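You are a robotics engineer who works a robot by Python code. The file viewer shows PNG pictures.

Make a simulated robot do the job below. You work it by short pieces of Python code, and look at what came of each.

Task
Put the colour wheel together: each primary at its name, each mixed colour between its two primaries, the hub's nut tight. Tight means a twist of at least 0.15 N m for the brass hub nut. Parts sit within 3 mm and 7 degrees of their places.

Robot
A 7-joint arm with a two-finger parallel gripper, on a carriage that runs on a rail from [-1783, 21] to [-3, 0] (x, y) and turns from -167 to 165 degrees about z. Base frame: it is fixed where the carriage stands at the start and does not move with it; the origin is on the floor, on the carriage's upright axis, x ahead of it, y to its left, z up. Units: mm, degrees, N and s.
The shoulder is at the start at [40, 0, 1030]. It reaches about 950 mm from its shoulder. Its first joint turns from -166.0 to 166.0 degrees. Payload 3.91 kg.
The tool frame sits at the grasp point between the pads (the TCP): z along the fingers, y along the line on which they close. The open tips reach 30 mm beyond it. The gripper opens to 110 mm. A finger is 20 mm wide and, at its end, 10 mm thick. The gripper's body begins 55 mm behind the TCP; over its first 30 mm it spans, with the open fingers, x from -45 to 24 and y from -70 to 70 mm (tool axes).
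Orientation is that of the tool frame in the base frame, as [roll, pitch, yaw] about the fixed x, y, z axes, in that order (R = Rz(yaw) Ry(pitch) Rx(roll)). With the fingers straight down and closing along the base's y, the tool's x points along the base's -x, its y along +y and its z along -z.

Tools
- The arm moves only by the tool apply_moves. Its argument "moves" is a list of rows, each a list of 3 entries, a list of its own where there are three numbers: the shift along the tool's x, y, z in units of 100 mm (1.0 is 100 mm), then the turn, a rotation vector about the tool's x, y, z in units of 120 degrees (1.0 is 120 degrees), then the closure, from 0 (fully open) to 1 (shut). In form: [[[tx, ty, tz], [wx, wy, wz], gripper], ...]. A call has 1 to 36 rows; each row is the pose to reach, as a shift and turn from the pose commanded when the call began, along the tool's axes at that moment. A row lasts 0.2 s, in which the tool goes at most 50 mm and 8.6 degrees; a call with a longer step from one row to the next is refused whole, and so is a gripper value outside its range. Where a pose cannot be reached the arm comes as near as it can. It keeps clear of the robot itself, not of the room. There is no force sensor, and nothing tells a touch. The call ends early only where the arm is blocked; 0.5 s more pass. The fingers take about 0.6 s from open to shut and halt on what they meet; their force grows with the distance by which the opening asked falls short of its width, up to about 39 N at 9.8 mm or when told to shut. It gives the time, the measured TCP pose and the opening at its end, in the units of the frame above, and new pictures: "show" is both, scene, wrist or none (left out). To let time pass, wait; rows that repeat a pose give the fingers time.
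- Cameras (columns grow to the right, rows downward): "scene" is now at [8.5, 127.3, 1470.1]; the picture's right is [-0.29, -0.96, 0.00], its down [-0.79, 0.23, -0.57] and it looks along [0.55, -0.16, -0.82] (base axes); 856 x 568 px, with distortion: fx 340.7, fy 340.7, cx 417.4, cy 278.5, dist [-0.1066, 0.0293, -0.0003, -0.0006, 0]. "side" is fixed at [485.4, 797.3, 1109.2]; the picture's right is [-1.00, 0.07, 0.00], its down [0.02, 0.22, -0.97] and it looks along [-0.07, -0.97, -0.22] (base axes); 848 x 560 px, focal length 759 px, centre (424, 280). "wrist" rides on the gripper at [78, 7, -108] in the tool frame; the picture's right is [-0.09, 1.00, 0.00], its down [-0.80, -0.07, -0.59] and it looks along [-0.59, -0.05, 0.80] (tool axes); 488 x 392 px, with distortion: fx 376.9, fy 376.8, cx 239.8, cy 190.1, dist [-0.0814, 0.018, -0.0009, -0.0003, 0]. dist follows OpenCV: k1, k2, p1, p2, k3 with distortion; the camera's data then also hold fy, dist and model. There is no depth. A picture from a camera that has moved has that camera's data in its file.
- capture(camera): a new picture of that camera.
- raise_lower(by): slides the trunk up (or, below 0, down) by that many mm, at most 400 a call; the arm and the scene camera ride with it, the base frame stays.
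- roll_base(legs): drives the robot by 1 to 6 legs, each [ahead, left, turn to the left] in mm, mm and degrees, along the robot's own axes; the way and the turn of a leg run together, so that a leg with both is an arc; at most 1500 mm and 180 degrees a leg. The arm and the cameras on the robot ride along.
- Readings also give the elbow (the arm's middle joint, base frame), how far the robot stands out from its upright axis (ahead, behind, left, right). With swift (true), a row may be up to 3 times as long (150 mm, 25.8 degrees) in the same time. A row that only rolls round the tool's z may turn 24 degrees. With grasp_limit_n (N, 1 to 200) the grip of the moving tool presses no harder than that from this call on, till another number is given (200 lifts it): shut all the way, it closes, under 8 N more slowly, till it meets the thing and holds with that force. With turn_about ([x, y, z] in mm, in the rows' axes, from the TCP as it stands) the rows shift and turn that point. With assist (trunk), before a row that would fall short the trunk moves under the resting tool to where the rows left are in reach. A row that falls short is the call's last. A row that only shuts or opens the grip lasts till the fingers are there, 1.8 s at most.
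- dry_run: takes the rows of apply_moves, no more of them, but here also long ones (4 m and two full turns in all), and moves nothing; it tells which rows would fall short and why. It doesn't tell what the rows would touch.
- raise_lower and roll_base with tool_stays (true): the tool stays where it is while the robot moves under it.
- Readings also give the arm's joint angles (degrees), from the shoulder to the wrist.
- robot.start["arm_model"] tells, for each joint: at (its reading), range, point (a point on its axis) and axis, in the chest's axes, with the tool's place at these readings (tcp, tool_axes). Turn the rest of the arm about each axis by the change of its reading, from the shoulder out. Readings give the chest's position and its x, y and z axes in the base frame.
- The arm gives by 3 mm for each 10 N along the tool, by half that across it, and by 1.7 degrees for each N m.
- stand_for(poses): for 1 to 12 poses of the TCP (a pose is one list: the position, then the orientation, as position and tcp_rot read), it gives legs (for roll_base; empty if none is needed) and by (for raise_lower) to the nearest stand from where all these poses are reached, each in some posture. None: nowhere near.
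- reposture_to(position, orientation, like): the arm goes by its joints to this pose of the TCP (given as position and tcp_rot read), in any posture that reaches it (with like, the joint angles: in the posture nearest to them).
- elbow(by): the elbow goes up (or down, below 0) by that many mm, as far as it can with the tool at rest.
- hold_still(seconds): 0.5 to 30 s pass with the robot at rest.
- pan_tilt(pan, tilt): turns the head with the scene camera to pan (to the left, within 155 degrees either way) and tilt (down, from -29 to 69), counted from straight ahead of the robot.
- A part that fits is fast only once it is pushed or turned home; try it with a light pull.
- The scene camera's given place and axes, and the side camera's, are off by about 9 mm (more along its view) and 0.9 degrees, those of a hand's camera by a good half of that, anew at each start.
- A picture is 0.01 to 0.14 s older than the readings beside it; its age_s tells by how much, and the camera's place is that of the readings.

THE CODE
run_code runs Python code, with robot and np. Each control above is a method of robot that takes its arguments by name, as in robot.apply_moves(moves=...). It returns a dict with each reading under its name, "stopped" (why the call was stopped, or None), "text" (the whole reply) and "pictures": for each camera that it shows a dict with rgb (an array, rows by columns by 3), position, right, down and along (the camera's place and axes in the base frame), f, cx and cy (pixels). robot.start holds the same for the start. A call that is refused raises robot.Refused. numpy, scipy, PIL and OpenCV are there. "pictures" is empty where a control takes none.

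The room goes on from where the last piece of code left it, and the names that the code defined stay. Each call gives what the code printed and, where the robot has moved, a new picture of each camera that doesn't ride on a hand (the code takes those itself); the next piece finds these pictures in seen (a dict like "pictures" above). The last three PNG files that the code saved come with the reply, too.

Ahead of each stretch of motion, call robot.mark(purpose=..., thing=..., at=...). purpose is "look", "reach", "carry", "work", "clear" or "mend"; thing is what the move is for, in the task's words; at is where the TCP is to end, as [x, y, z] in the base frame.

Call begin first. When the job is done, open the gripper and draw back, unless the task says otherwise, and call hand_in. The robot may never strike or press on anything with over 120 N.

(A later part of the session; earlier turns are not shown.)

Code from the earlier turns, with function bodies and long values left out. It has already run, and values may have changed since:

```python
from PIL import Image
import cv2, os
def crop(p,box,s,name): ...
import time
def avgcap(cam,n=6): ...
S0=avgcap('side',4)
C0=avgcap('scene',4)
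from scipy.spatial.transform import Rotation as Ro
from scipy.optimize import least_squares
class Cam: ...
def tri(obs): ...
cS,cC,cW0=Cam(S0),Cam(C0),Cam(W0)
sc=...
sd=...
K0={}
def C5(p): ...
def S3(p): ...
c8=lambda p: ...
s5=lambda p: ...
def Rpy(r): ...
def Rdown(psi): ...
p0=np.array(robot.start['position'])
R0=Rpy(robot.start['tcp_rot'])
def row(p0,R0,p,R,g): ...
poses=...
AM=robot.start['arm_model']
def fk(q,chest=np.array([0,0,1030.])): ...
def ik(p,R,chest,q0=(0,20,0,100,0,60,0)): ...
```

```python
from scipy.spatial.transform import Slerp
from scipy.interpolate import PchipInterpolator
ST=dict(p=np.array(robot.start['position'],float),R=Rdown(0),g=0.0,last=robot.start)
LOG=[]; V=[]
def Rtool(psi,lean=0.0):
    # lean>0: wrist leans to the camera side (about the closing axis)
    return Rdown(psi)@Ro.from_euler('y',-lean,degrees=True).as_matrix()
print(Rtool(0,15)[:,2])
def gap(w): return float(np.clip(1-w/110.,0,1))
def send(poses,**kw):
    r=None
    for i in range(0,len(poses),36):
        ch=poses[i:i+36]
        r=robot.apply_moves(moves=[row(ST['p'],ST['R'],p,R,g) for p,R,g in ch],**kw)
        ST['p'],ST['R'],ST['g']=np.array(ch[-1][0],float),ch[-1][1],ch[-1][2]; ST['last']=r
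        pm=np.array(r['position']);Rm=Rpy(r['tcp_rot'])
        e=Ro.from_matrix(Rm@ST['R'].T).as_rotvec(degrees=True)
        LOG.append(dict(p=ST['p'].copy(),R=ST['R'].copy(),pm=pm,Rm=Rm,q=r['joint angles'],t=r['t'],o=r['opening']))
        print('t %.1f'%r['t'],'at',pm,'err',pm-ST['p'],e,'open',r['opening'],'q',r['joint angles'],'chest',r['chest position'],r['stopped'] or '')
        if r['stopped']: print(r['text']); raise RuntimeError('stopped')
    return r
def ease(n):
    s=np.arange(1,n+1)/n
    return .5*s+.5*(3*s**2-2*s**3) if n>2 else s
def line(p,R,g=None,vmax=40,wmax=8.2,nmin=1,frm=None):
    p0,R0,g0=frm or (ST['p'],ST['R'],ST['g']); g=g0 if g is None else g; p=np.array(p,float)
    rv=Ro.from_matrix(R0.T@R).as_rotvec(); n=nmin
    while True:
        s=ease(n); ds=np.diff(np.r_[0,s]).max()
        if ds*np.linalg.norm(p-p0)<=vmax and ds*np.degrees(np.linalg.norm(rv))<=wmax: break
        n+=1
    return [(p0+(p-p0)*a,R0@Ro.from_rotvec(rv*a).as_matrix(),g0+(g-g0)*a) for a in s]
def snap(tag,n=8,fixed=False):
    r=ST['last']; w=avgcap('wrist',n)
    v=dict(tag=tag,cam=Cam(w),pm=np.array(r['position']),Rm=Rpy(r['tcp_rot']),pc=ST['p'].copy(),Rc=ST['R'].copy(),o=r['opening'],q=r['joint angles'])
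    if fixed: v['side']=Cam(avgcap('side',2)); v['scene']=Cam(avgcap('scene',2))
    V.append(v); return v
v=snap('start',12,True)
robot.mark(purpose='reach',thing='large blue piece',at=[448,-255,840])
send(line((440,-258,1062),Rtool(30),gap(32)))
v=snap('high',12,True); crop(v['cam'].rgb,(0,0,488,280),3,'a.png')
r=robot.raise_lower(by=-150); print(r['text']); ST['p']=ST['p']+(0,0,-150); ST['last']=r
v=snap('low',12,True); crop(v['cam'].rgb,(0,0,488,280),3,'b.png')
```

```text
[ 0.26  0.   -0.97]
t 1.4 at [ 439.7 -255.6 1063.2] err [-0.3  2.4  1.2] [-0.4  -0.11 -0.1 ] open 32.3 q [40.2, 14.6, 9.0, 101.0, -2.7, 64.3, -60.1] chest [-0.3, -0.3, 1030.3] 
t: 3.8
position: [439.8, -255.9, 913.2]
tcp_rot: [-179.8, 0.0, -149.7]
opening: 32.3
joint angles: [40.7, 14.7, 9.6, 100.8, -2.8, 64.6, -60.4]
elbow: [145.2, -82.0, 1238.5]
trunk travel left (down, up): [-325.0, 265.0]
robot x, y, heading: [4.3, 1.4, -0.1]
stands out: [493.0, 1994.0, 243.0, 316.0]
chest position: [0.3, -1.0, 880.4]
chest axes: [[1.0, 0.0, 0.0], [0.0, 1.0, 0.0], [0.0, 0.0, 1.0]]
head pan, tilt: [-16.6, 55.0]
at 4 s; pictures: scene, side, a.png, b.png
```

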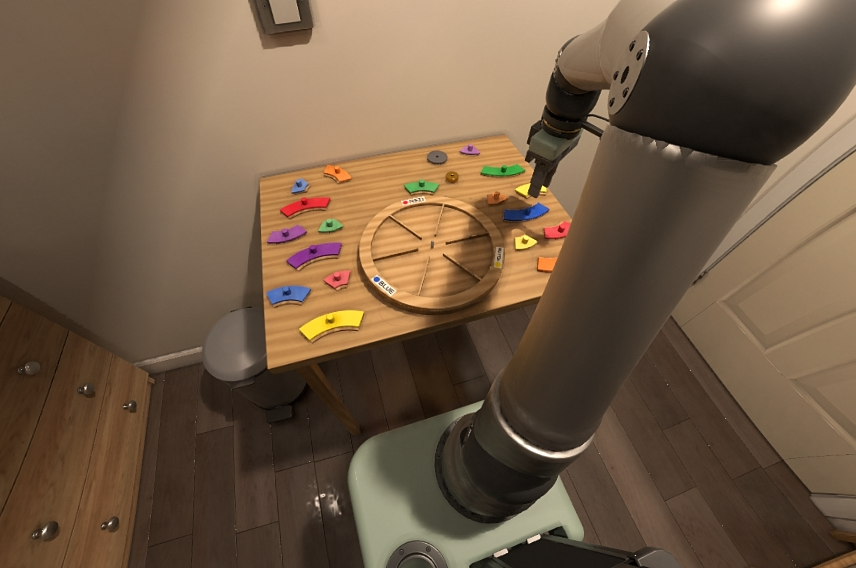

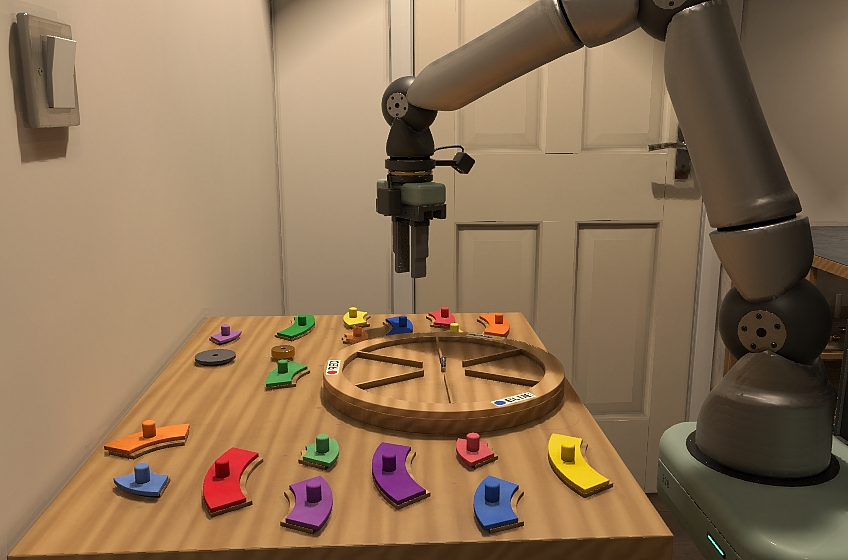

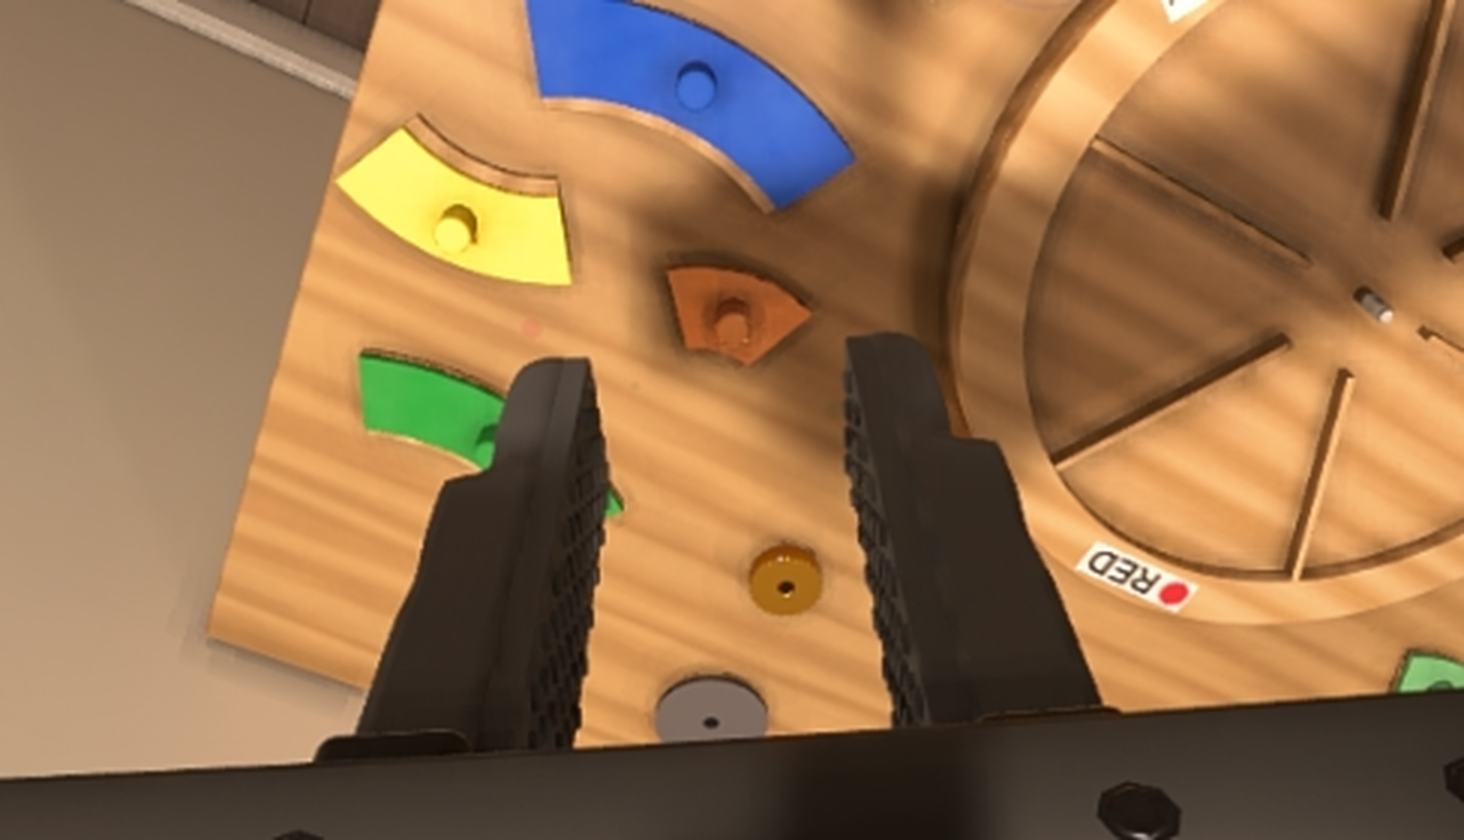

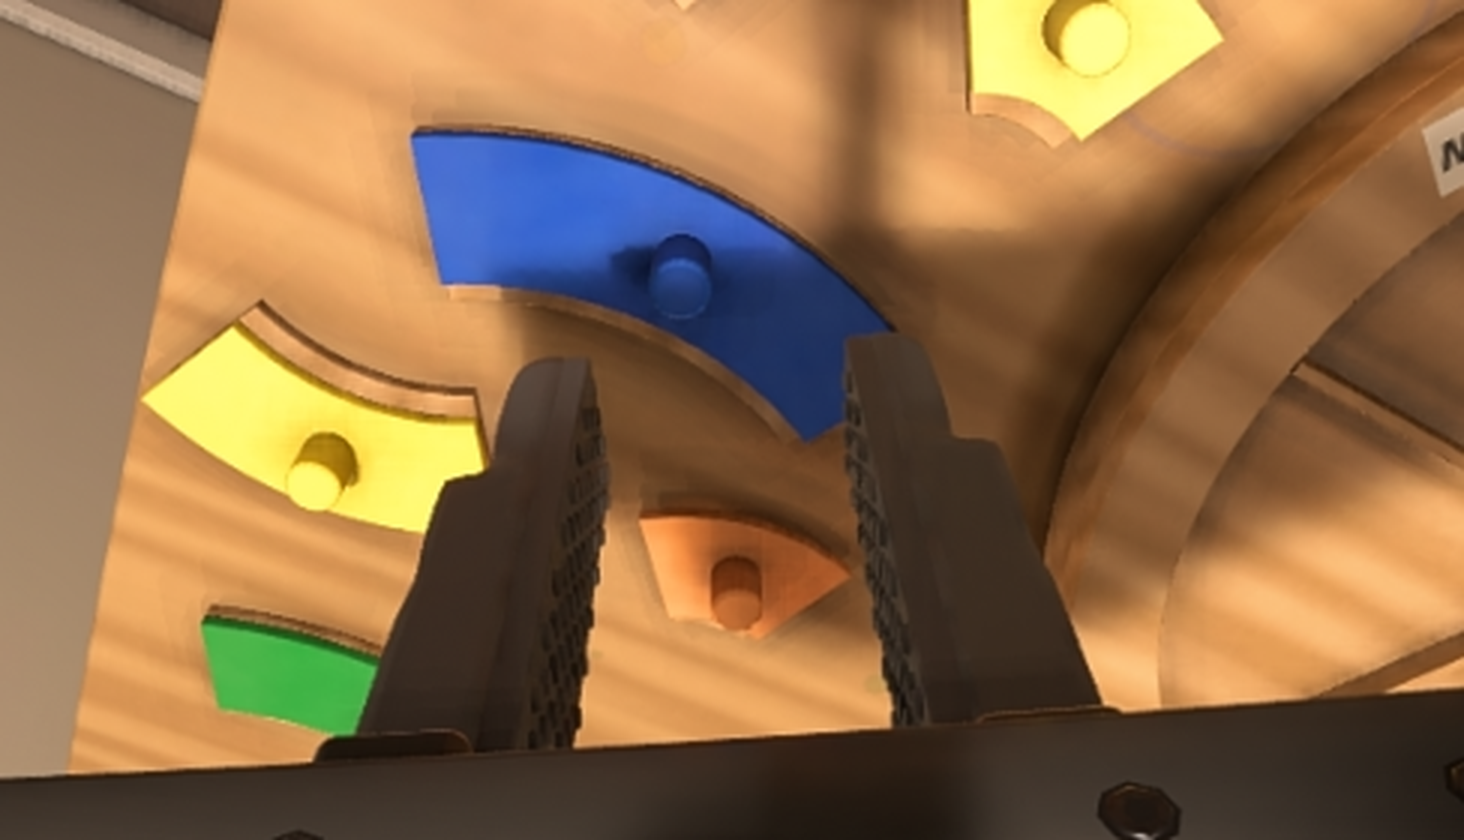

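```python
# nominal wrist mount (tool frame), from the pictures' own data
for v in V:
    print(v['tag'],v['Rm'].T@(v['cam'].t-v['pm']),Ro.from_matrix(v['Rm'].T@v['cam'].R).as_rotvec(degrees=True),v['scene'].t)
SEC=dict(r=0,p=60,b=120,g=180,y=-120,o=-60)
names=[c+k for k in 'OMI' for c in 'rpbgyo']
th0=dict(rO=0,pO=10,yO=0,gO=190,bO=185,oO=190,oM=-50,pM=185,bM=-10,gM=-15,yM=0,rM=190,bI=60,gI=180,rI=10,pI=160,oI=190,yI=190)
G=dict(zt=798.,H=8.,hk=14.,g=2.5,Or1=88.,Or2=120.,Mr1=56.,Mr2=87.,Ir1=22.,Ir2=55.,Ork=104.,Mrk=72.,Irk=40.)
for n in names: G[n+'x'],G[n+'y'],G[n+'t']=K0[n][0],K0[n][1],float(th0[n])
for c in 'SCW':
    for i in range(6): G[c+str(i)]=0.
for n in ('wash','nut','stud'):
    for i,a in enumerate('xyz'): G[n+a]=K0[n][i]
def vec(G,pre): return np.array([G.get(pre+str(i),0.) for i in range(6)])
def getcam(G,iv,kind):
    v=V[iv]
    if kind=='S': return cS.adj(vec(G,'S'))
    if kind=='C': return v['scene'].adj(vec(G,'C')+vec(G,'c%d_'%iv))
    return v['cam'].adj(vec(G,'W')+vec(G,'w%d_'%iv))
def rot2(t): t=np.radians(t); return np.array([[np.cos(t),-np.sin(t)],[np.sin(t),np.cos(t)]])
def half(G,r): return np.radians(30)-np.arcsin(G['g']/r)
def corners(G,n):
    k=n[1]; out=[]
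    for r in (G[k+'r1'],G[k+'r2']):
        a=half(G,r)
        for s in (-1,1): out.append([r*np.cos(a)-G[k+'rk'],s*r*np.sin(a)])
    xy=np.array(out)@rot2(G[n+'t']).T+(G[n+'x'],G[n+'y'])
    return np.c_[xy,np.full(4,G['zt']+G['H'])]
OBS=[]
def add(iv,kind,f,d):
    for n,(cs,kn) in d.items():
        for c in cs: OBS.append([iv,kind,n,'c',f(c)])
        if kn: OBS.append([iv,kind,n,'k',f(kn)])
w3=lambda p:np.array(p)/3-.5; w2=lambda p:np.array(p)/2-.5
add(2,'W',w3,dict(bO=([(412,134),(440,284),(805,441)],(680,288)),yM=([(143,398),(234,325),(476,424)],(312,485)),oI=([(639,518),(850,575)],(736,606)),gO=([(203,623),(217,709)],None),yI=([(970,97),(1081,139),(1223,41)],(1094,40))))
add(1,'W',w3,dict(bO=([(540,96),(778,211),(855,159)],(696,89)),yM=([(336,181),(402,127),(558,197),(571,284)],(453,233)),oI=([(667,269),(811,315),(685,347),(746,365)],(733,327)),gO=([(360,358),(367,430),(622,513)],None),nut=([],(787,586)),wash=([],(711,722)),stud=([],(1384,315))))
add(0,'W',w2,dict(bO=([(589,60),(619,110),(787,101),(824,45)],(712,57)),yM=([(518,217),(547,167),(647,161),(675,207)],(598,212)),oI=([(729,172),(830,152)],(787,184)),gO=([(564,307),(582,347),(716,358),(750,323)],(662,325)),pI=([],(720,452))))
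add(0,'S',lambda p:np.array(p)/6+(94.5,409.5),dict(rO=([(828,223),(978,259),(905,529),(697,593)],(761,303)),oM=([(55,218),(207,245),(540,155),(568,85)],(322,76)),pM=([(1168,455),(1352,395),(1343,699),(1146,651)],(1311,447)),bI=([(110,412),(383,496),(438,395)],(280,337)),gI=([(1249,282),(1408,316),(1440,171),(1262,218)],(1365,161))))
add(0,'S',lambda p:np.array(p)/6+(349.5,409.5),dict(pO=([(197,193),(363,221),(455,480),(287,545)],(233,268)),yO=([(1218,141),(1395,174),(1554,421),(1410,478)],(1307,213)),bM=([(838,392),(1011,453),(1007,651),(808,699)],(853,446)),rI=([(650,170),(826,200),(862,261),(727,317)],(739,153))))
add(0,'S',S3,{n:([],sd[n]) for n in ['gO','bO','oO','gM','yM','rM','pI','oI','yI','wash','nut','stud']})
add(0,'C',C5,{n:([],sc[n]) for n in sc})
add(0,'C',C5,dict(gM=([(679,330),(709,366),(806,364),(832,318)],None),rM=([(1275,529),(1280,573),(1421,522),(1372,494)],None),oO=([(1243,664),(1240,720)],None),pI=([(923,157),(1012,165)],None),rO=([(146,441),(359,386)],None),yO=([(250,986),(516,907)],None),pO=([(184,680),(415,602)],None),bM=([(107,831),(293,805)],None),oM=([(345,225),(449,286)],None),gO=([(1012,263),(1209,248)],None)))
FING=[(0,(10,-1,30),w2((204,255))),(0,(10,1,30),w2((759,213))),(0,(-10,-1,30),w2((229,331))),(0,(-10,1,30),w2((749,293))),(2,(10,-1,30),w3((587,359))),(2,(10,1,30),w3((847,338)))]
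def res_pts(G):
    out=[]; cams={}
    for iv,kind,n,ty,uv in OBS:
        if (iv,kind) not in cams: cams[iv,kind]=getcam(G,iv,kind)
        c=cams[iv,kind]
        if ty=='k':
            X=[G[n+'x'],G[n+'y'],G[n+'z'] if n+'z' in G else G['zt']+G['H']+G['hk']]; e=c.proj(X)-uv
        else:
            E=c.proj(corners(G,n))-uv; e=E[np.argmin((E**2).sum(1))]
        out.append(e/.5)
    return np.concatenate(out)
def res_fing(G):
    out=[]
    for iv,(x,s,z),uv in FING:
        v=V[iv]; c=v['cam'].adj(vec(G,'W')); out.append((c.proj(v['pm']+v['Rm']@np.array([x,s*v['o']/2,z]))-uv)/1.0)
    return np.concatenate(out)
def prior(G):
    out=[vec(G,'S')/[6,6,9,.7,.7,.7],vec(G,'C')/[6,6,9,.7,.7,.7],vec(G,'W')/[3,3,5,.4,.4,.4]]
    for iv in range(len(V)):
        if 'w%d_0'%iv in G: out.append(vec(G,'w%d_'%iv)/[.4,.4,.4,.1,.1,.1])
        if 'c%d_0'%iv in G: out.append(vec(G,'c%d_'%iv)/[.5,.5,.5,.1,.1,.1])
    return np.concatenate(out)
def solve(G,keys,fun,loss='soft_l1',nfev=30):
    def f(x):
        g=dict(G); g.update(zip(keys,x)); return fun(g)
    s=least_squares(f,np.array([G[k] for k in keys],float),loss=loss,max_nfev=nfev,diff_step=None,x_scale='jac')
    g=dict(G); g.update(zip(keys,map(float,s.x)))
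    sd_=np.sqrt(np.diag(np.linalg.pinv(s.jac.T@s.jac)))
    return g,s,dict(zip(keys,sd_))
for iv in range(3):
    for i in range(6): G['w%d_%d'%(iv,i)]=0.
t0=time.time()
G,s,SD=solve(G,list(G),lambda g:np.r_[res_pts(g),res_fing(g),prior(g)],nfev=60)
print(time.time()-t0,s.cost,np.sqrt(np.mean(res_pts(G)**2))*.5,res_fing(G))
for k in ['zt','H','hk','g','Or1','Or2','Mr1','Mr2','Ir1','Ir2','Ork','Mrk','Irk']: print(k,round(G[k],2),round(SD[k],2))
for c in ['S','C','W','w0_','w1_','w2_']: print(c,vec(G,c))
for n in names: print(n,np.array([G[n+a] for a in 'xyt']),np.array([SD[n+a] for a in 'xyt']))
for n in ('wash','nut','stud'): print(n,np.array([G[n+a] for a in 'xyz']))
```

```text
start [  77.29    8.02 -108.29] [-27.57 -30.36  91.59] [   8.5  127.3 1470.1]
high [  79.26    7.58 -107.52] [-27.75 -30.24  91.58] [   8.5  127.2 1470.1]
low [  77.98    7.89 -108.73] [-27.59 -30.27  91.63] [   8.5  127.3 1319.7]
code8:21: RuntimeWarning: invalid value encountered in arcsin
  def half(G,r): return np.radians(30)-np.arcsin(G['g']/r)
49.55995774269104 100.81761229608779 0.4352510244981264 [-0.29 -1.72  0.57 -1.47  0.67  1.88 -0.83  2.84  2.35 -0.29 -2.35  0.55]
zt 800.05 99073.53
H 5.0 99073.48
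hk 13.2 0.22
g 4.08 4419.13
Or1 89.59 7847.43
Or2 118.55 7801.7
Mr1 59.73 7938.1
Mr2 88.98 7848.74
Ir1 30.3 8179.41
Ir2 59.15 7940.68
Ork 104.88 8838.3
Mrk 74.6 8838.29
Irk 45.5 8838.23
S [-0.04 -0.83  0.83  0.19 -0.29 -0.02]
C [  3.39 -15.19   7.48  -0.67   0.52   0.34]
W [-2.66  1.    4.61 -0.22  0.69 -0.32]
w0_ [ 0.07 -0.14 -0.35  0.04  0.08 -0.01]
w1_ [-0.07  0.21  0.16 -0.08 -0.04  0.01]
w2_ [-0.09 -0.13  0.07  0.03 -0.01 -0.02]
rO [620.34 190.44   1.67] [2.25 2.91 0.37]
pO [478.07 188.11   5.86] [1.93 2.77 0.41]
bO [ 450.56 -259.45  179.58] [0.8  0.71 0.31]
gO [ 596.37 -273.65  169.53] [1.39 1.07 0.45]
yO [318.93 179.11   0.48] [1.9  2.75 0.37]
oO [ 309.78 -264.14  176.4 ] [1.1  1.55 1.69]
rM [ 385.93 -305.12  184.17] [1.06 1.38 1.68]
pM [538.86 237.25 183.25] [2.2  3.02 0.42]
bM [396.62 246.19 -10.67] [2.08 3.01 0.56]
gM [599.51 -70.47 -12.78] [1.61 1.83 1.85]
yM [ 523.78 -311.1    -0.53] [1.08 0.8  0.37]
oM [705.52 104.37 -54.84] [2.29 2.72 0.74]
rI [400.8  153.74   6.41] [1.75 2.63 0.71]
pI [ 696.59 -229.91  155.84] [1.93 1.58 3.44]
bI [685.16 196.99  59.62] [2.48 3.08 0.79]
gI [537.41 147.27 178.97] [1.92 2.67 1.04]
yI [ 380.46 -215.57  185.47] [0.72 0.87 0.73]
oI [ 514.68 -216.3   187.09] [1.03 0.93 0.53]
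wash [ 693.84 -140.53  805.9 ]
nut [ 608.56 -147.05  810.81]
stud [411.87 -30.79 832.45]
at 4 s; pictures: none, as the robot has not moved
```

```python
S1=V[2]['side'].rgb
crop(S1,(315,320,575,440),6,'a.png')
crop(S1,(185,335,315,395),12,'b.png')
crop(V[1]['cam'].rgb,(308,0,488,220),7,'c.png')
```

```text
at 4 s; pictures: a.png, b.png, c.png
```

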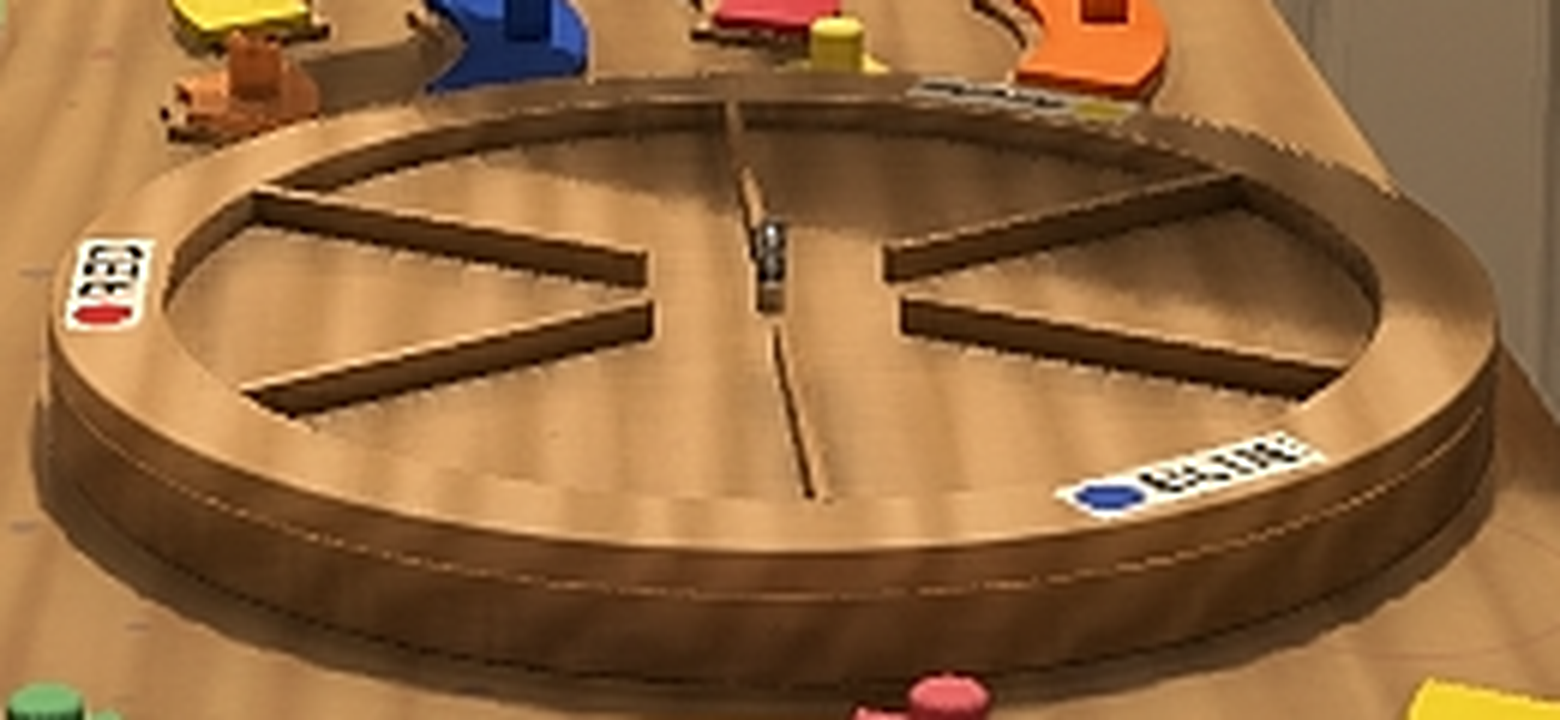

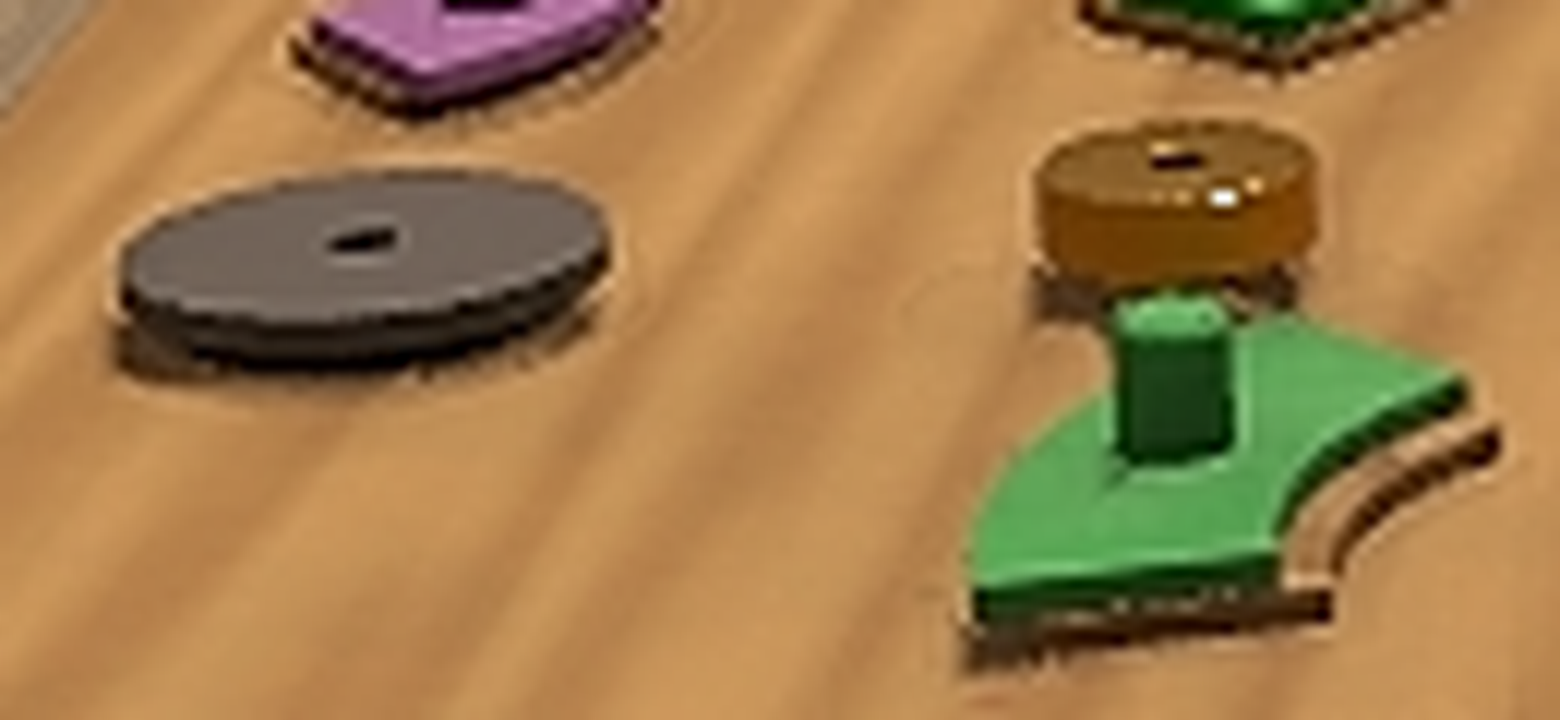

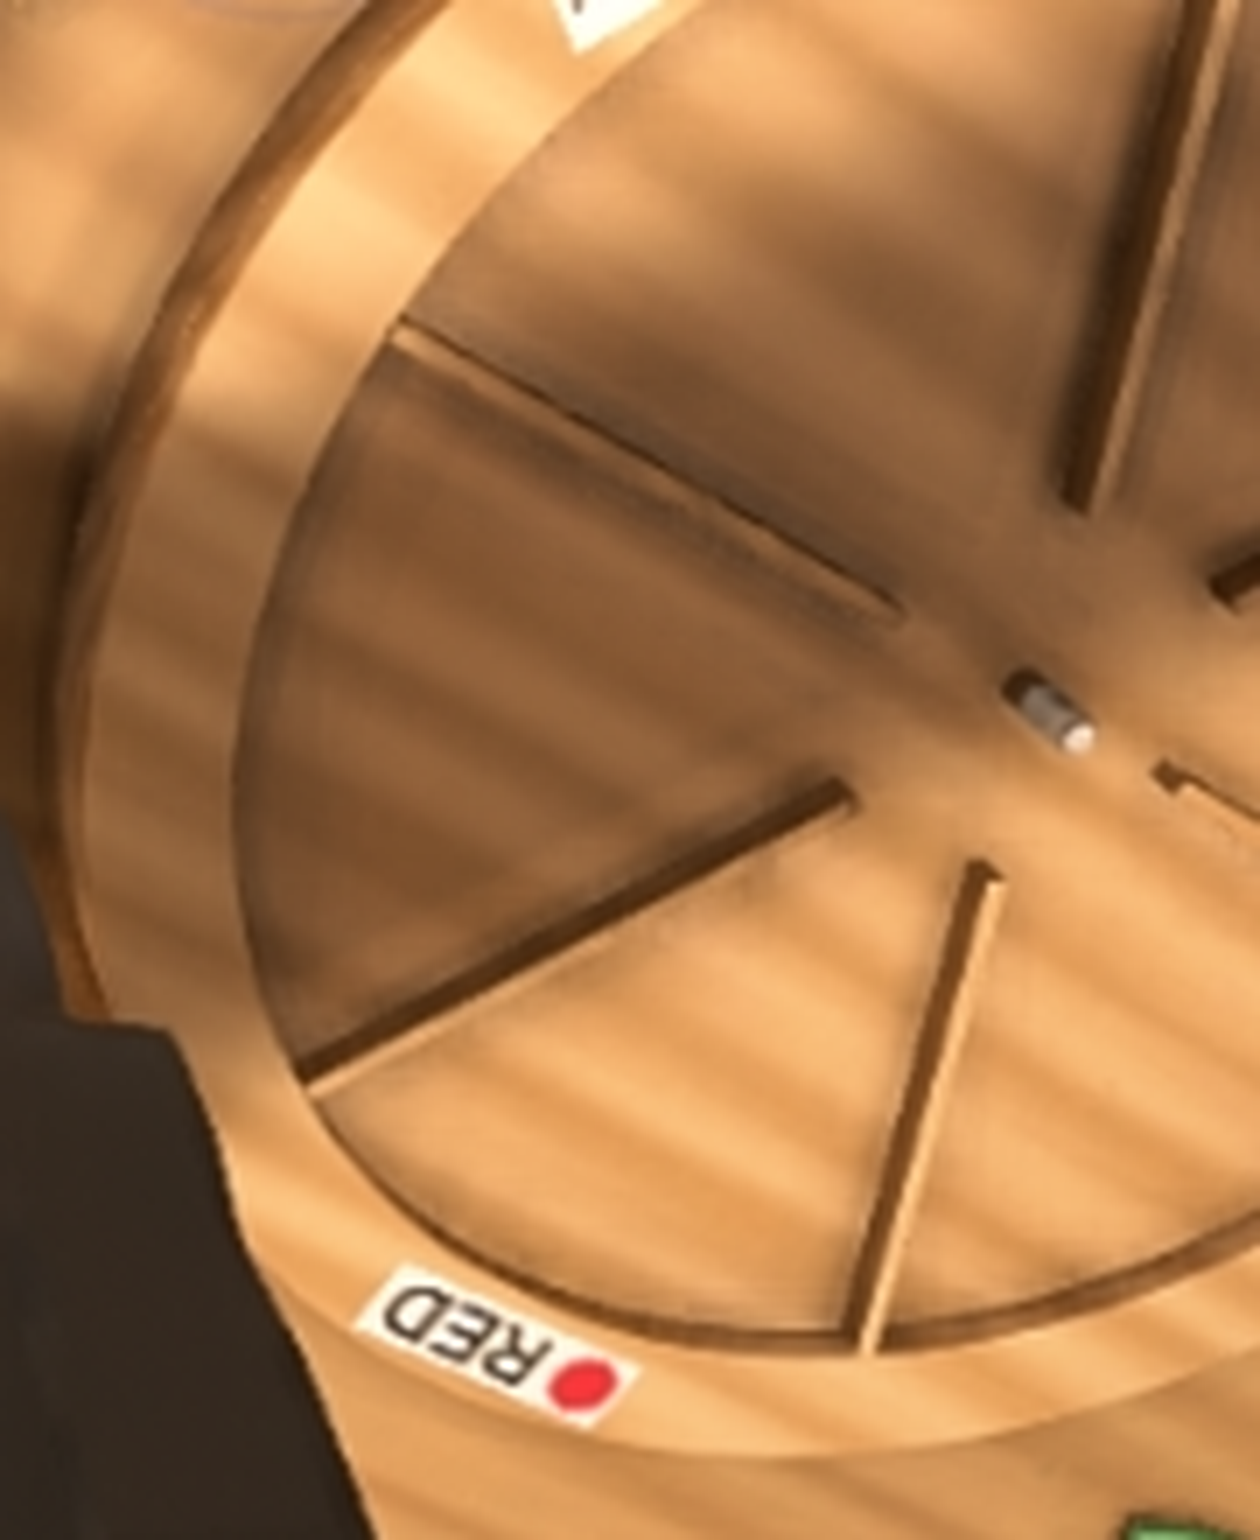

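```python
from scipy.ndimage import map_coordinates, gaussian_filter1d
import warnings; warnings.filterwarnings('ignore')
class Rec(dict):
    def __init__(s,*a): super().__init__(*a); s.used=set()
    def __getitem__(s,k): s.used.add(k); return super().__getitem__(k)
    def get(s,k,d=None):
        if k in s: s.used.add(k)
        return super().get(k,d)
def gn(G,blocks,free=None,it=5,c=2.0):
    G=dict(G); deps=[]
    for b in blocks:
        r=Rec(G); b(r); deps.append([k for k in r.used if free is None or free(k)])
    keys=sorted(set(k for d in deps for k in d)); ix={k:i for i,k in enumerate(keys)}
    for _ in range(it):
        A=np.eye(len(keys))*1e-4; bb=np.zeros(len(keys))
        for b,d in zip(blocks,deps):
            if not d: continue
            r0=b(G); J=np.zeros((len(r0),len(d)))
            for j,k in enumerate(d):
                o=G[k]; G[k]=o+1e-3; J[:,j]=(b(G)-r0)/1e-3; G[k]=o
            w=np.ones(len(r0)) if getattr(b,'plain',False) else 1/(1+(r0/c)**2)
            ii=[ix[k] for k in d]; A[np.ix_(ii,ii)]+=J.T@(J*w[:,None]); bb[ii]-=J.T@(w*r0)
        dx=np.linalg.solve(A,bb)
        for k in keys: G[k]+=float(dx[ix[k]])
    return G,dict(zip(keys,np.sqrt(np.diag(np.linalg.inv(A)))))
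def pri(keys,mu,sg):
    mu=np.array(mu,float)*np.ones(len(keys)); sg=np.array(sg,float)*np.ones(len(keys))
    f=lambda G:(np.array([G[k] for k in keys])-mu)/sg
    f.plain=True; return f
k6=lambda p:[p+str(i) for i in range(6)]
def grip_mask(G,iv):
    v=V[iv]; c=mountcam(G); m=np.zeros((392,488),np.uint8); o=v['o']/2
    for s in (-1,1):
        for (z0,z1,th,hw) in ((3,30.5,11,10.5),(-56,8,17.5,11.5),(-56,-42,22,15)):
            X=np.array([[x,s*y,z] for x in (-hw,hw) for y in (o-.7,o+th) for z in (z0,z1)])
            cv2.fillConvexPoly(m,cv2.convexHull(np.round(c.proj(X)).astype(np.int32)),1)
    cv2.fillConvexPoly(m,np.array([[0,257],[488,227],[488,392],[0,392]]),1)
    return cv2.dilate(m,np.ones((7,7),np.uint8))>0
MN=V[0]['cam'].copy(); MN.t=np.mean([v['Rm'].T@(v['cam'].t-v['pm']) for v in V],0); MN.R=Ro.from_matrix([v['Rm'].T@v['cam'].R for v in V]).mean().as_matrix()
def mountcam(G): return MN.adj(vec(G,'W'))
def getcam(G,iv,kind):
    v=V[iv]
    if kind=='S': return cS.adj(vec(G,'S'))
    if kind=='C': return v['scene'].adj(vec(G,'C')+vec(G,'c%d_'%iv))
    if kind=='H': return mountcam(G)
    return v['cam'].adj(vec(G,'W')+vec(G,'w%d_'%iv))
def getimg(iv,kind): return V[iv][dict(S='side',C='scene',W='cam',H='cam')[kind]].rgb
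def pose_of(G,inst):
    # returns R,t of the piece frame (origin: knob axis at the piece's underside, x outward)
    R=Ro.from_euler('z',G[inst+'t'],degrees=True).as_matrix()
    if inst.endswith('h'):
        R=Ro.from_rotvec([G[inst+'a'],G[inst+'b'],0],degrees=True).as_matrix()@R
        F=np.diag([-1.,1,-1]); top=np.array([0,0,G['H']+5])
        return F@R,F@(np.array([G[inst+'x'],G[inst+'y'],G[inst+'z']])+top-R@top)
    z=G['zt']+(G['hf'] if inst.endswith('w') else 0)+G.get(inst+'dz',0.)
    return R,np.array([G[inst+'x'],G[inst+'y'],z])
def outline(G,k,dens):
    P=[];N=[]; r1,r2,g=G[k+'r1'],G[k+'r2'],G['g']
    for r,s,n in ((r2,1,dict(O=40,M=28,I=18)[k]),(r1,-1,dict(O=28,M=18,I=7)[k])):
        n=max(3,int(n*dens)); a=np.linspace(-1,1,n)*(half(G,r)-1.5/r); P.append(np.c_[r*np.cos(a),r*np.sin(a)]); N.append(s*np.c_[np.cos(a),np.sin(a)])
    for s in (-1,1):
        n=max(3,int(12*dens)); d=np.array([np.cos(np.pi/6),s*.5]); nn=np.array([-.5,s*np.cos(np.pi/6)])
        P.append(np.linspace(r1+1.5,r2-1.5,n)[:,None]*d-g*nn); N.append(np.tile(nn,(n,1)))
    P=np.vstack(P)-(G[k+'rk'],0); N=np.vstack(N)
    return np.c_[P,np.full(len(P),G['H'])],np.c_[N,np.zeros(len(N))]
def f_piece(inst,dens=1):
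    def f(G):
        P,N=outline(G,inst[1],dens); R,t=pose_of(G,inst); return P@R.T+t,N@R.T
    return f
def circ(cx,cy,r,z,n,s=1):
    a=np.arange(n)*2*np.pi/n; N=np.c_[np.cos(a),np.sin(a),np.zeros(n)]; return N*r+(cx,cy,z),N*s
def f_knob(inst,n=14):
    def f(G):
        P,N=circ(0,0,G['rk'],G['H']+G['hk'],n); R,t=pose_of(G,inst); return P@R.T+t,N@R.T
    return f
def f_rim(which,n=180,pre='wh'):
    def f(G): return circ(G[pre+'x'],G[pre+'y'],G['Rin'] if which=='i' else G['Rout'],G['zt']+G['hf']+G['hr'],n,-1 if which=='i' else 1)
    return f
def f_div(n=18,pre='wh'):
    def f(G):
        P=[];N=[]
        for i in range(6):
            a=np.radians(G[pre+'t']+30+60*i); d=np.array([np.cos(a),np.sin(a),0]); nn=np.array([-d[1],d[0],0])
            for s in (-1,1):
                P.append(np.linspace(32,112,n)[:,None]*d+s*G['wd']*nn+(G[pre+'x'],G[pre+'y'],G['zt']+G['hf']+G['hd'])); N.append(np.tile(s*nn,(n,1)))
        return np.vstack(P),np.vstack(N)
    return f
def lower(f,key):
    def g(G):
        P,N=f(G); return P-np.array([0,0,1.])*key(G),N
    return g
def measure(G,iv,kind,f,side=3.5,win=2.5,mode='top',mask=None,sig=.35,thr=5,sil=True,tag=''):
    c=getcam(G,iv,kind); im=getimg(iv,kind).astype(float); P,N=f(G)
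    up=np.array([0,0,-1. if kind=='H' else 1.]); T=np.cross(up,N)
    u=c.proj(P); t2=c.proj(P+.2*T)-u; t2/=np.linalg.norm(t2,axis=1)[:,None]
    n2=np.c_[t2[:,1],-t2[:,0]]; n2*=np.sign(((c.proj(P+.2*N)-u)*n2).sum(1))[:,None]
    sw=((c.proj(P-up*side)-u)*n2).sum(1)   # px of the side face seen (>0: seen)
    q=(P-c.t)@c.R
    ok=(q[:,2]>20)&(np.hypot(q[:,0],q[:,1])/q[:,2]<1.4)&(u[:,0]>4)&(u[:,1]>4)&(u[:,0]<im.shape[1]-5)&(u[:,1]<im.shape[0]-5)
    if mask is not None:
        ui=np.clip(np.round(u).astype(int),0,[im.shape[1]-1,im.shape[0]-1]); ok&=~mask[ui[:,1],ui[:,0]]
    s=np.arange(-win-1.5,win+1.51,.25); M=np.zeros_like(u); W=np.zeros(len(u))
    for i in np.where(ok)[0]:
        pts=u[i]+s[:,None,None]*n2[i]+np.array([-1,0,1.])[None,:,None]*t2[i]
        pr=np.stack([map_coordinates(im[...,ch],[pts[...,1],pts[...,0]],order=1,mode='nearest').mean(1) for ch in range(3)],1)
        d=gaussian_filter1d(pr,2,axis=0,order=1,mode='nearest')*4; dl=d@[.3,.59,.11]; w=1.
        if mode=='bot':
            if sw[i]<2: continue
            gm=dl
        elif sw[i]>.6:
            gm=-dl; w=1. if sw[i]>1.8 else .4
        elif sil:
            gm=np.linalg.norm(d,axis=1)/1.5 if sil==True else np.abs(dl); w=1. if sw[i]<-.2 else .4
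            if sil!=True: w*=.5
        else: continue
        pk=[j for j in range(1,len(s)-1) if gm[j]>=gm[j-1] and gm[j]>gm[j+1] and abs(s[j])<=win and gm[j]>thr]
        if not pk: continue
        j=max(pk,key=lambda j:gm[j]*np.exp(-.5*(s[j]/(win*.8))**2))
        off=s[j]+.25*.5*(gm[j-1]-gm[j+1])/(gm[j-1]-2*gm[j]+gm[j+1])
        M[i]=u[i]+off*n2[i]; W[i]=w/sig
    ii=np.where(W>0)[0]
    if len(ii)==0: return None
    M,W,n2=M[ii],W[ii],n2[ii]
    def b(G): return ((getcam(G,iv,kind).proj(f(G)[0][ii])-M)*n2).sum(1)*W
    b.M,b.W,b.iv,b.kind,b.f,b.ii,b.tag,b.sw=M,W,iv,kind,f,ii,tag,sw[ii]
    return b
def overlay(G,iv,kind,blocks,box,sc_,name,extra=()):
    im=np.array(Image.fromarray(getimg(iv,kind)).crop(box).resize(((box[2]-box[0])*sc_,(box[3]-box[1])*sc_),Image.BICUBIC))
    tr=lambda u:tuple(np.round(((u-box[:2]+.5)*sc_-.5)*16).astype(int).tolist())
    for b in blocks:
        if getattr(b,'iv',None)==iv and (b.kind==kind or (kind=='W' and b.kind=='H')):
            for u in getcam(G,iv,b.kind).proj(b.f(G)[0][b.ii]): cv2.circle(im,tr(u),32,(0,255,255),-1,cv2.LINE_AA,4)
            for u in b.M: cv2.circle(im,tr(u),20,(255,0,255),-1,cv2.LINE_AA,4)
    for X in extra:
        for u in getcam(G,iv,kind).proj(X):
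            if np.all(np.abs(u)<3000): cv2.circle(im,tr(u),20,(255,255,255),-1,cv2.LINE_AA,4)
    Image.fromarray(im).save(name)
# re-gauge
d=(G['g']-2.5)*2
for k in 'OMI':
    for a in ('r1','r2','rk'): G[k+a]-=d
G['g']=2.5; zt_=G['zt']+G['H']; G['H']=7.; G['zt']=zt_-7; G['rk']=6.
cs=getcam(G,0,'S'); cw=getcam(G,1,'W')
a6=lambda p:np.array(p)/6+(314.5,319.5); c7=lambda p:np.array(p)/7+(307.5,-.5)
for a,b in [((256,191),(310,1090)),((647,252),(855,798)),((733,100),(398,332)),((653,301),(995,880)),((884,247),(1097,512)),((647,289),(838,775)),((770,312),(1020,688)),((770,222),(1080,738))]:
    print(tri([(cs,a6(a)),(cw,c7(b))]))
for p in [(256,191),(243,392),(819,499),(1343,372),(1241,175),(733,100),(52,310),(1497,320),(770,551)]: 
    X=cs.onz(a6(p),G['zt']+21); print(X,np.hypot(*(X[:2]-(411.9,-30.8))),np.degrees(np.arctan2(X[1]+30.8,X[0]-411.9)))
```

```text
(array([511.16, -88.75, 822.47]), [array([0.07, 0.02]), array([-0.04,  0.07])])
(array([434.78, -45.43, 822.59]), [array([-0.26, -0.03]), array([ 0.21, -0.25])])
(array([ 410.25, -145.3 ,  822.6 ]), [array([-0.37, -0.03]), array([ 0.34, -0.46])])
(array([435.43, -16.92, 822.6 ]), [array([-0.31, -0.04]), array([ 0.24, -0.28])])
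(array([387.52, -44.45, 822.87]), [array([ 0.63, -0.01]), array([-0.61,  0.62])])
(array([434.63, -45.05, 815.12]), [array([-0.11, -0.01]), array([ 0.08, -0.1 ])])
(array([411.88, -30.04, 815.19]), [array([-0.09, -0.  ]), array([ 0.08, -0.08])])
(array([411.74, -30.14, 833.25]), [array([0.1, 0. ]), array([-0.09,  0.09])])
[511.55 -99.4  819.05] 120.98277120021963 -34.54237524658817
[511.24  17.24 819.05] 110.34498103934567 25.810625678217395
[412.64  74.87 819.05] 105.66826129679828 89.59741254353838
[311.32  19.93 819.05] 112.64690227664212 153.23465039579358
[307.97 -96.78 819.05] 123.1019234536448 -147.58905978121695
[ 408.85 -156.79  819.05] 126.02989961672388 -91.38785905868653
[548.51 -29.16 819.05] 136.62121042406636 0.6880528253832272
[276.53  -5.84 819.05] 137.64853332969705 169.55307054856036
[422.89  96.91 819.05] 128.17814057603022 85.08177391428785
at 4 s; pictures: none, as the robot has not moved
```

```python
G.update(whx=411.5,why=-30.3,wht=-.5,Rin=115.5,Rout=135.5,hf=815.1-G['zt'],hr=7.5,hd=7.5,wd=1.2)
for i in range(6): G['c2_%d'%i]=0.
def knob_mask(G,iv,kind,insts,base=None):
    c=getcam(G,iv,kind); im=getimg(iv,kind); m=np.zeros(im.shape[:2],np.uint8)
    for n in insts:
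        cc=mountcam(G) if n.endswith('h') else c
        R,t=pose_of(G,n); X=np.vstack([circ(0,0,G['rk'],z,12)[0] for z in (G['H'],G['H']+G['hk'])])@R.T+t
        q=(X-cc.t)@cc.R
        if q[:,2].min()>20 and (np.hypot(q[:,0],q[:,1])/q[:,2]).max()<1.4: cv2.fillConvexPoly(m,cv2.convexHull(np.round(cc.proj(X)).astype(np.int32)),1)
    m=cv2.dilate(m,np.ones((5,5),np.uint8))>0
    return m if base is None else m|base
def wheel_blocks(G,iv,kind,mask,win=2.5,sig=.4,pre='wh'):
    B=[]
    for f,h,t in ((f_rim('i',pre=pre),'hr','ri'),(f_rim('o',pre=pre),'hr','ro'),(f_div(pre=pre),'hd','dv')):
        B.append(measure(G,iv,kind,f,side=G[h],win=win,mask=mask,sig=sig,sil=False,thr=4,tag=t))
        if t!='ro' and kind!='C': B.append(measure(G,iv,kind,lower(f,lambda G,h=h:G[h]),side=G[h],win=min(win,2),mode='bot',mask=mask,sig=sig*3,thr=5,tag=t+'b'))
    return [b for b in B if b]
def view_blocks(G,iv,kind,insts,win=2.5,wheel=True,sig=.4,dens=1,knobs=True):
    base=grip_mask(G,iv) if kind=='W' else V[iv].get('m'+kind)
    m=knob_mask(G,iv,kind,insts,base); B=[]
    for n in insts:
        kk='H' if n.endswith('h') else kind
        B.append(measure(G,iv,kk,f_piece(n,dens),win=win,mask=m,sig=sig,tag=n))
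        if knobs and kind!='C' and kk!='H': B.append(measure(G,iv,kind,f_knob(n),side=10,win=min(win,2),mask=base,sig=sig*2,tag=n+'k'))
    if wheel: B+=wheel_blocks(G,iv,kind,m,win,sig)
    return [b for b in B if b]
def polymask(shape,*polys):
    m=np.zeros(shape,np.uint8)
    for p in polys: cv2.fillPoly(m,[np.array(p,np.int32)],1)
    return m>0
V[0]['mC']=polymask((568,856),[(620,115),(505,365),(480,568),(856,568),(856,0)])
V[2]['mC']=polymask((568,856),[(604,120),(495,365),(480,568),(856,568),(856,0)],[(522,110),(590,110),(550,200),(522,200)])
def priors(G):
    B=[pri(k6('S'),0,[6,6,9,.7,.7,.7]),pri(k6('C'),0,[6,6,9,.7,.7,.7]),pri(k6('W'),0,[3,3,5,.4,.4,.4]),pri(['H'],7.3,.3)]
    for iv in range(len(V)):
        if 'w%d_0'%iv in G: B.append(pri(k6('w%d_'%iv),0,[.4,.4,.4,.1,.1,.1]))
        if 'c%d_0'%iv in G: B.append(pri(k6('c%d_'%iv),0,[.5,.5,.5,.1,.1,.1]))
    return B
def report(G,SD,keys): print(' '.join('%s=%.2f(%.2f)'%(k,G[k],SD.get(k,0)) for k in keys))
SH=['zt','H','hk','rk','g','Or1','Or2','Mr1','Mr2','Ir1','Ir2','Ork','Mrk','Irk','whx','why','wht','Rin','Rout','hf','hr','hd','wd']
for i in range(6): G['c0_%d'%i]=0.
t0=time.time()
for win in (3,2,1.5):
    B=[]
    for iv,kind in ((0,'W'),(1,'W'),(2,'W'),(0,'S'),(0,'C'),(2,'C')):
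        B+=view_blocks(G,iv,kind,[n for n in names if not(kind=='S' and n in('yI','bO','oO','rM','yM'))],win=win,sig=.4 if kind=='W' else .6,dens=1 if kind=='W' else .6)
    G,SD=gn(G,B+priors(G)+[res_fing],it=4)
    report(G,SD,SH)
print(time.time()-t0)
for c in ['S','C','W','w0_','w1_','w2_','c0_','c2_']: print(c,vec(G,c),np.array([SD[k] for k in k6(c)]))
print(res_fing(G))
overlay(G,1,'W',B,(100,0,488,260),4,'a.png');overlay(G,2,'W',B,(0,0,488,260),3,'b.png');overlay(G,0,'S',B,(90,300,630,545),3,'c.png')
```

```text
zt=798.28(1.11) H=7.30(0.30) hk=13.44(0.12) rk=5.57(0.06) g=2.22(0.27) Or1=86.51(0.57) Or2=115.56(0.61) Mr1=56.59(0.55) Mr2=85.93(0.58) Ir1=26.73(0.54) Ir2=55.89(0.54) Ork=101.26(0.62) Mrk=70.97(0.60) Irk=41.46(0.57) whx=411.70(0.81) why=-30.65(0.90) wht=-0.57(0.17) Rin=116.08(0.36) Rout=137.40(0.42) hf=17.55(0.36) hr=7.52(0.17) hd=7.52(0.17) wd=1.26(0.12)
zt=798.37(1.11) H=7.30(0.30) hk=13.42(0.12) rk=5.54(0.06) g=2.21(0.26) Or1=86.47(0.57) Or2=115.47(0.61) Mr1=56.53(0.55) Mr2=85.85(0.57) Ir1=26.71(0.53) Ir2=55.86(0.54) Ork=101.20(0.62) Mrk=70.96(0.60) Irk=41.44(0.56) whx=411.61(0.81) why=-30.62(0.90) wht=-0.54(0.17) Rin=116.12(0.36) Rout=137.45(0.42) hf=17.55(0.36) hr=7.51(0.17) hd=7.51(0.17) wd=1.26(0.12)
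zt=798.37(1.11) H=7.30(0.30) hk=13.48(0.12) rk=5.55(0.06) g=2.21(0.26) Or1=86.46(0.57) Or2=115.46(0.61) Mr1=56.52(0.55) Mr2=85.84(0.57) Ir1=26.70(0.53) Ir2=55.86(0.54) Ork=101.22(0.62) Mrk=70.92(0.60) Irk=41.46(0.56) whx=411.59(0.81) why=-30.65(0.90) wht=-0.54(0.17) Rin=116.11(0.36) Rout=137.42(0.42) hf=17.52(0.36) hr=7.52(0.17) hd=7.52(0.17) wd=1.25(0.12)
20.810362815856934
S [-0.84 -0.76 -1.56  0.25 -0.25 -0.05] [3.04 1.05 3.24 0.03 0.16 0.04]
C [ 1.87 -8.41  9.56 -0.28  0.58  0.35] [1.92 1.36 1.86 0.1  0.13 0.15]
W [-2.59  1.06  4.55 -0.18  0.67 -0.27] [0.36 0.33 0.58 0.09 0.12 0.13]
w0_ [ 0.2  -0.19 -0.15  0.07  0.09 -0.01] [0.35 0.36 0.33 0.07 0.07 0.07]
w1_ [-0.1   0.4   0.01 -0.06 -0.04  0.02] [0.32 0.34 0.29 0.07 0.07 0.06]
w2_ [-0.16 -0.35  0.05  0.01 -0.   -0.03] [0.32 0.33 0.35 0.07 0.07 0.06]
c0_ [-0.03  0.02  0.06 -0.    0.01  0.02] [0.47 0.47 0.44 0.07 0.07 0.07]
c2_ [ 0.04 -0.08 -0.03 -0.   -0.   -0.01] [0.47 0.47 0.44 0.07 0.07 0.07]
[-0.27 -1.46  0.42 -1.45  0.72  2.11 -0.92  2.85  2.3  -0.11 -2.45  0.66]
at 4 s; pictures: a.png, b.png, c.png
```

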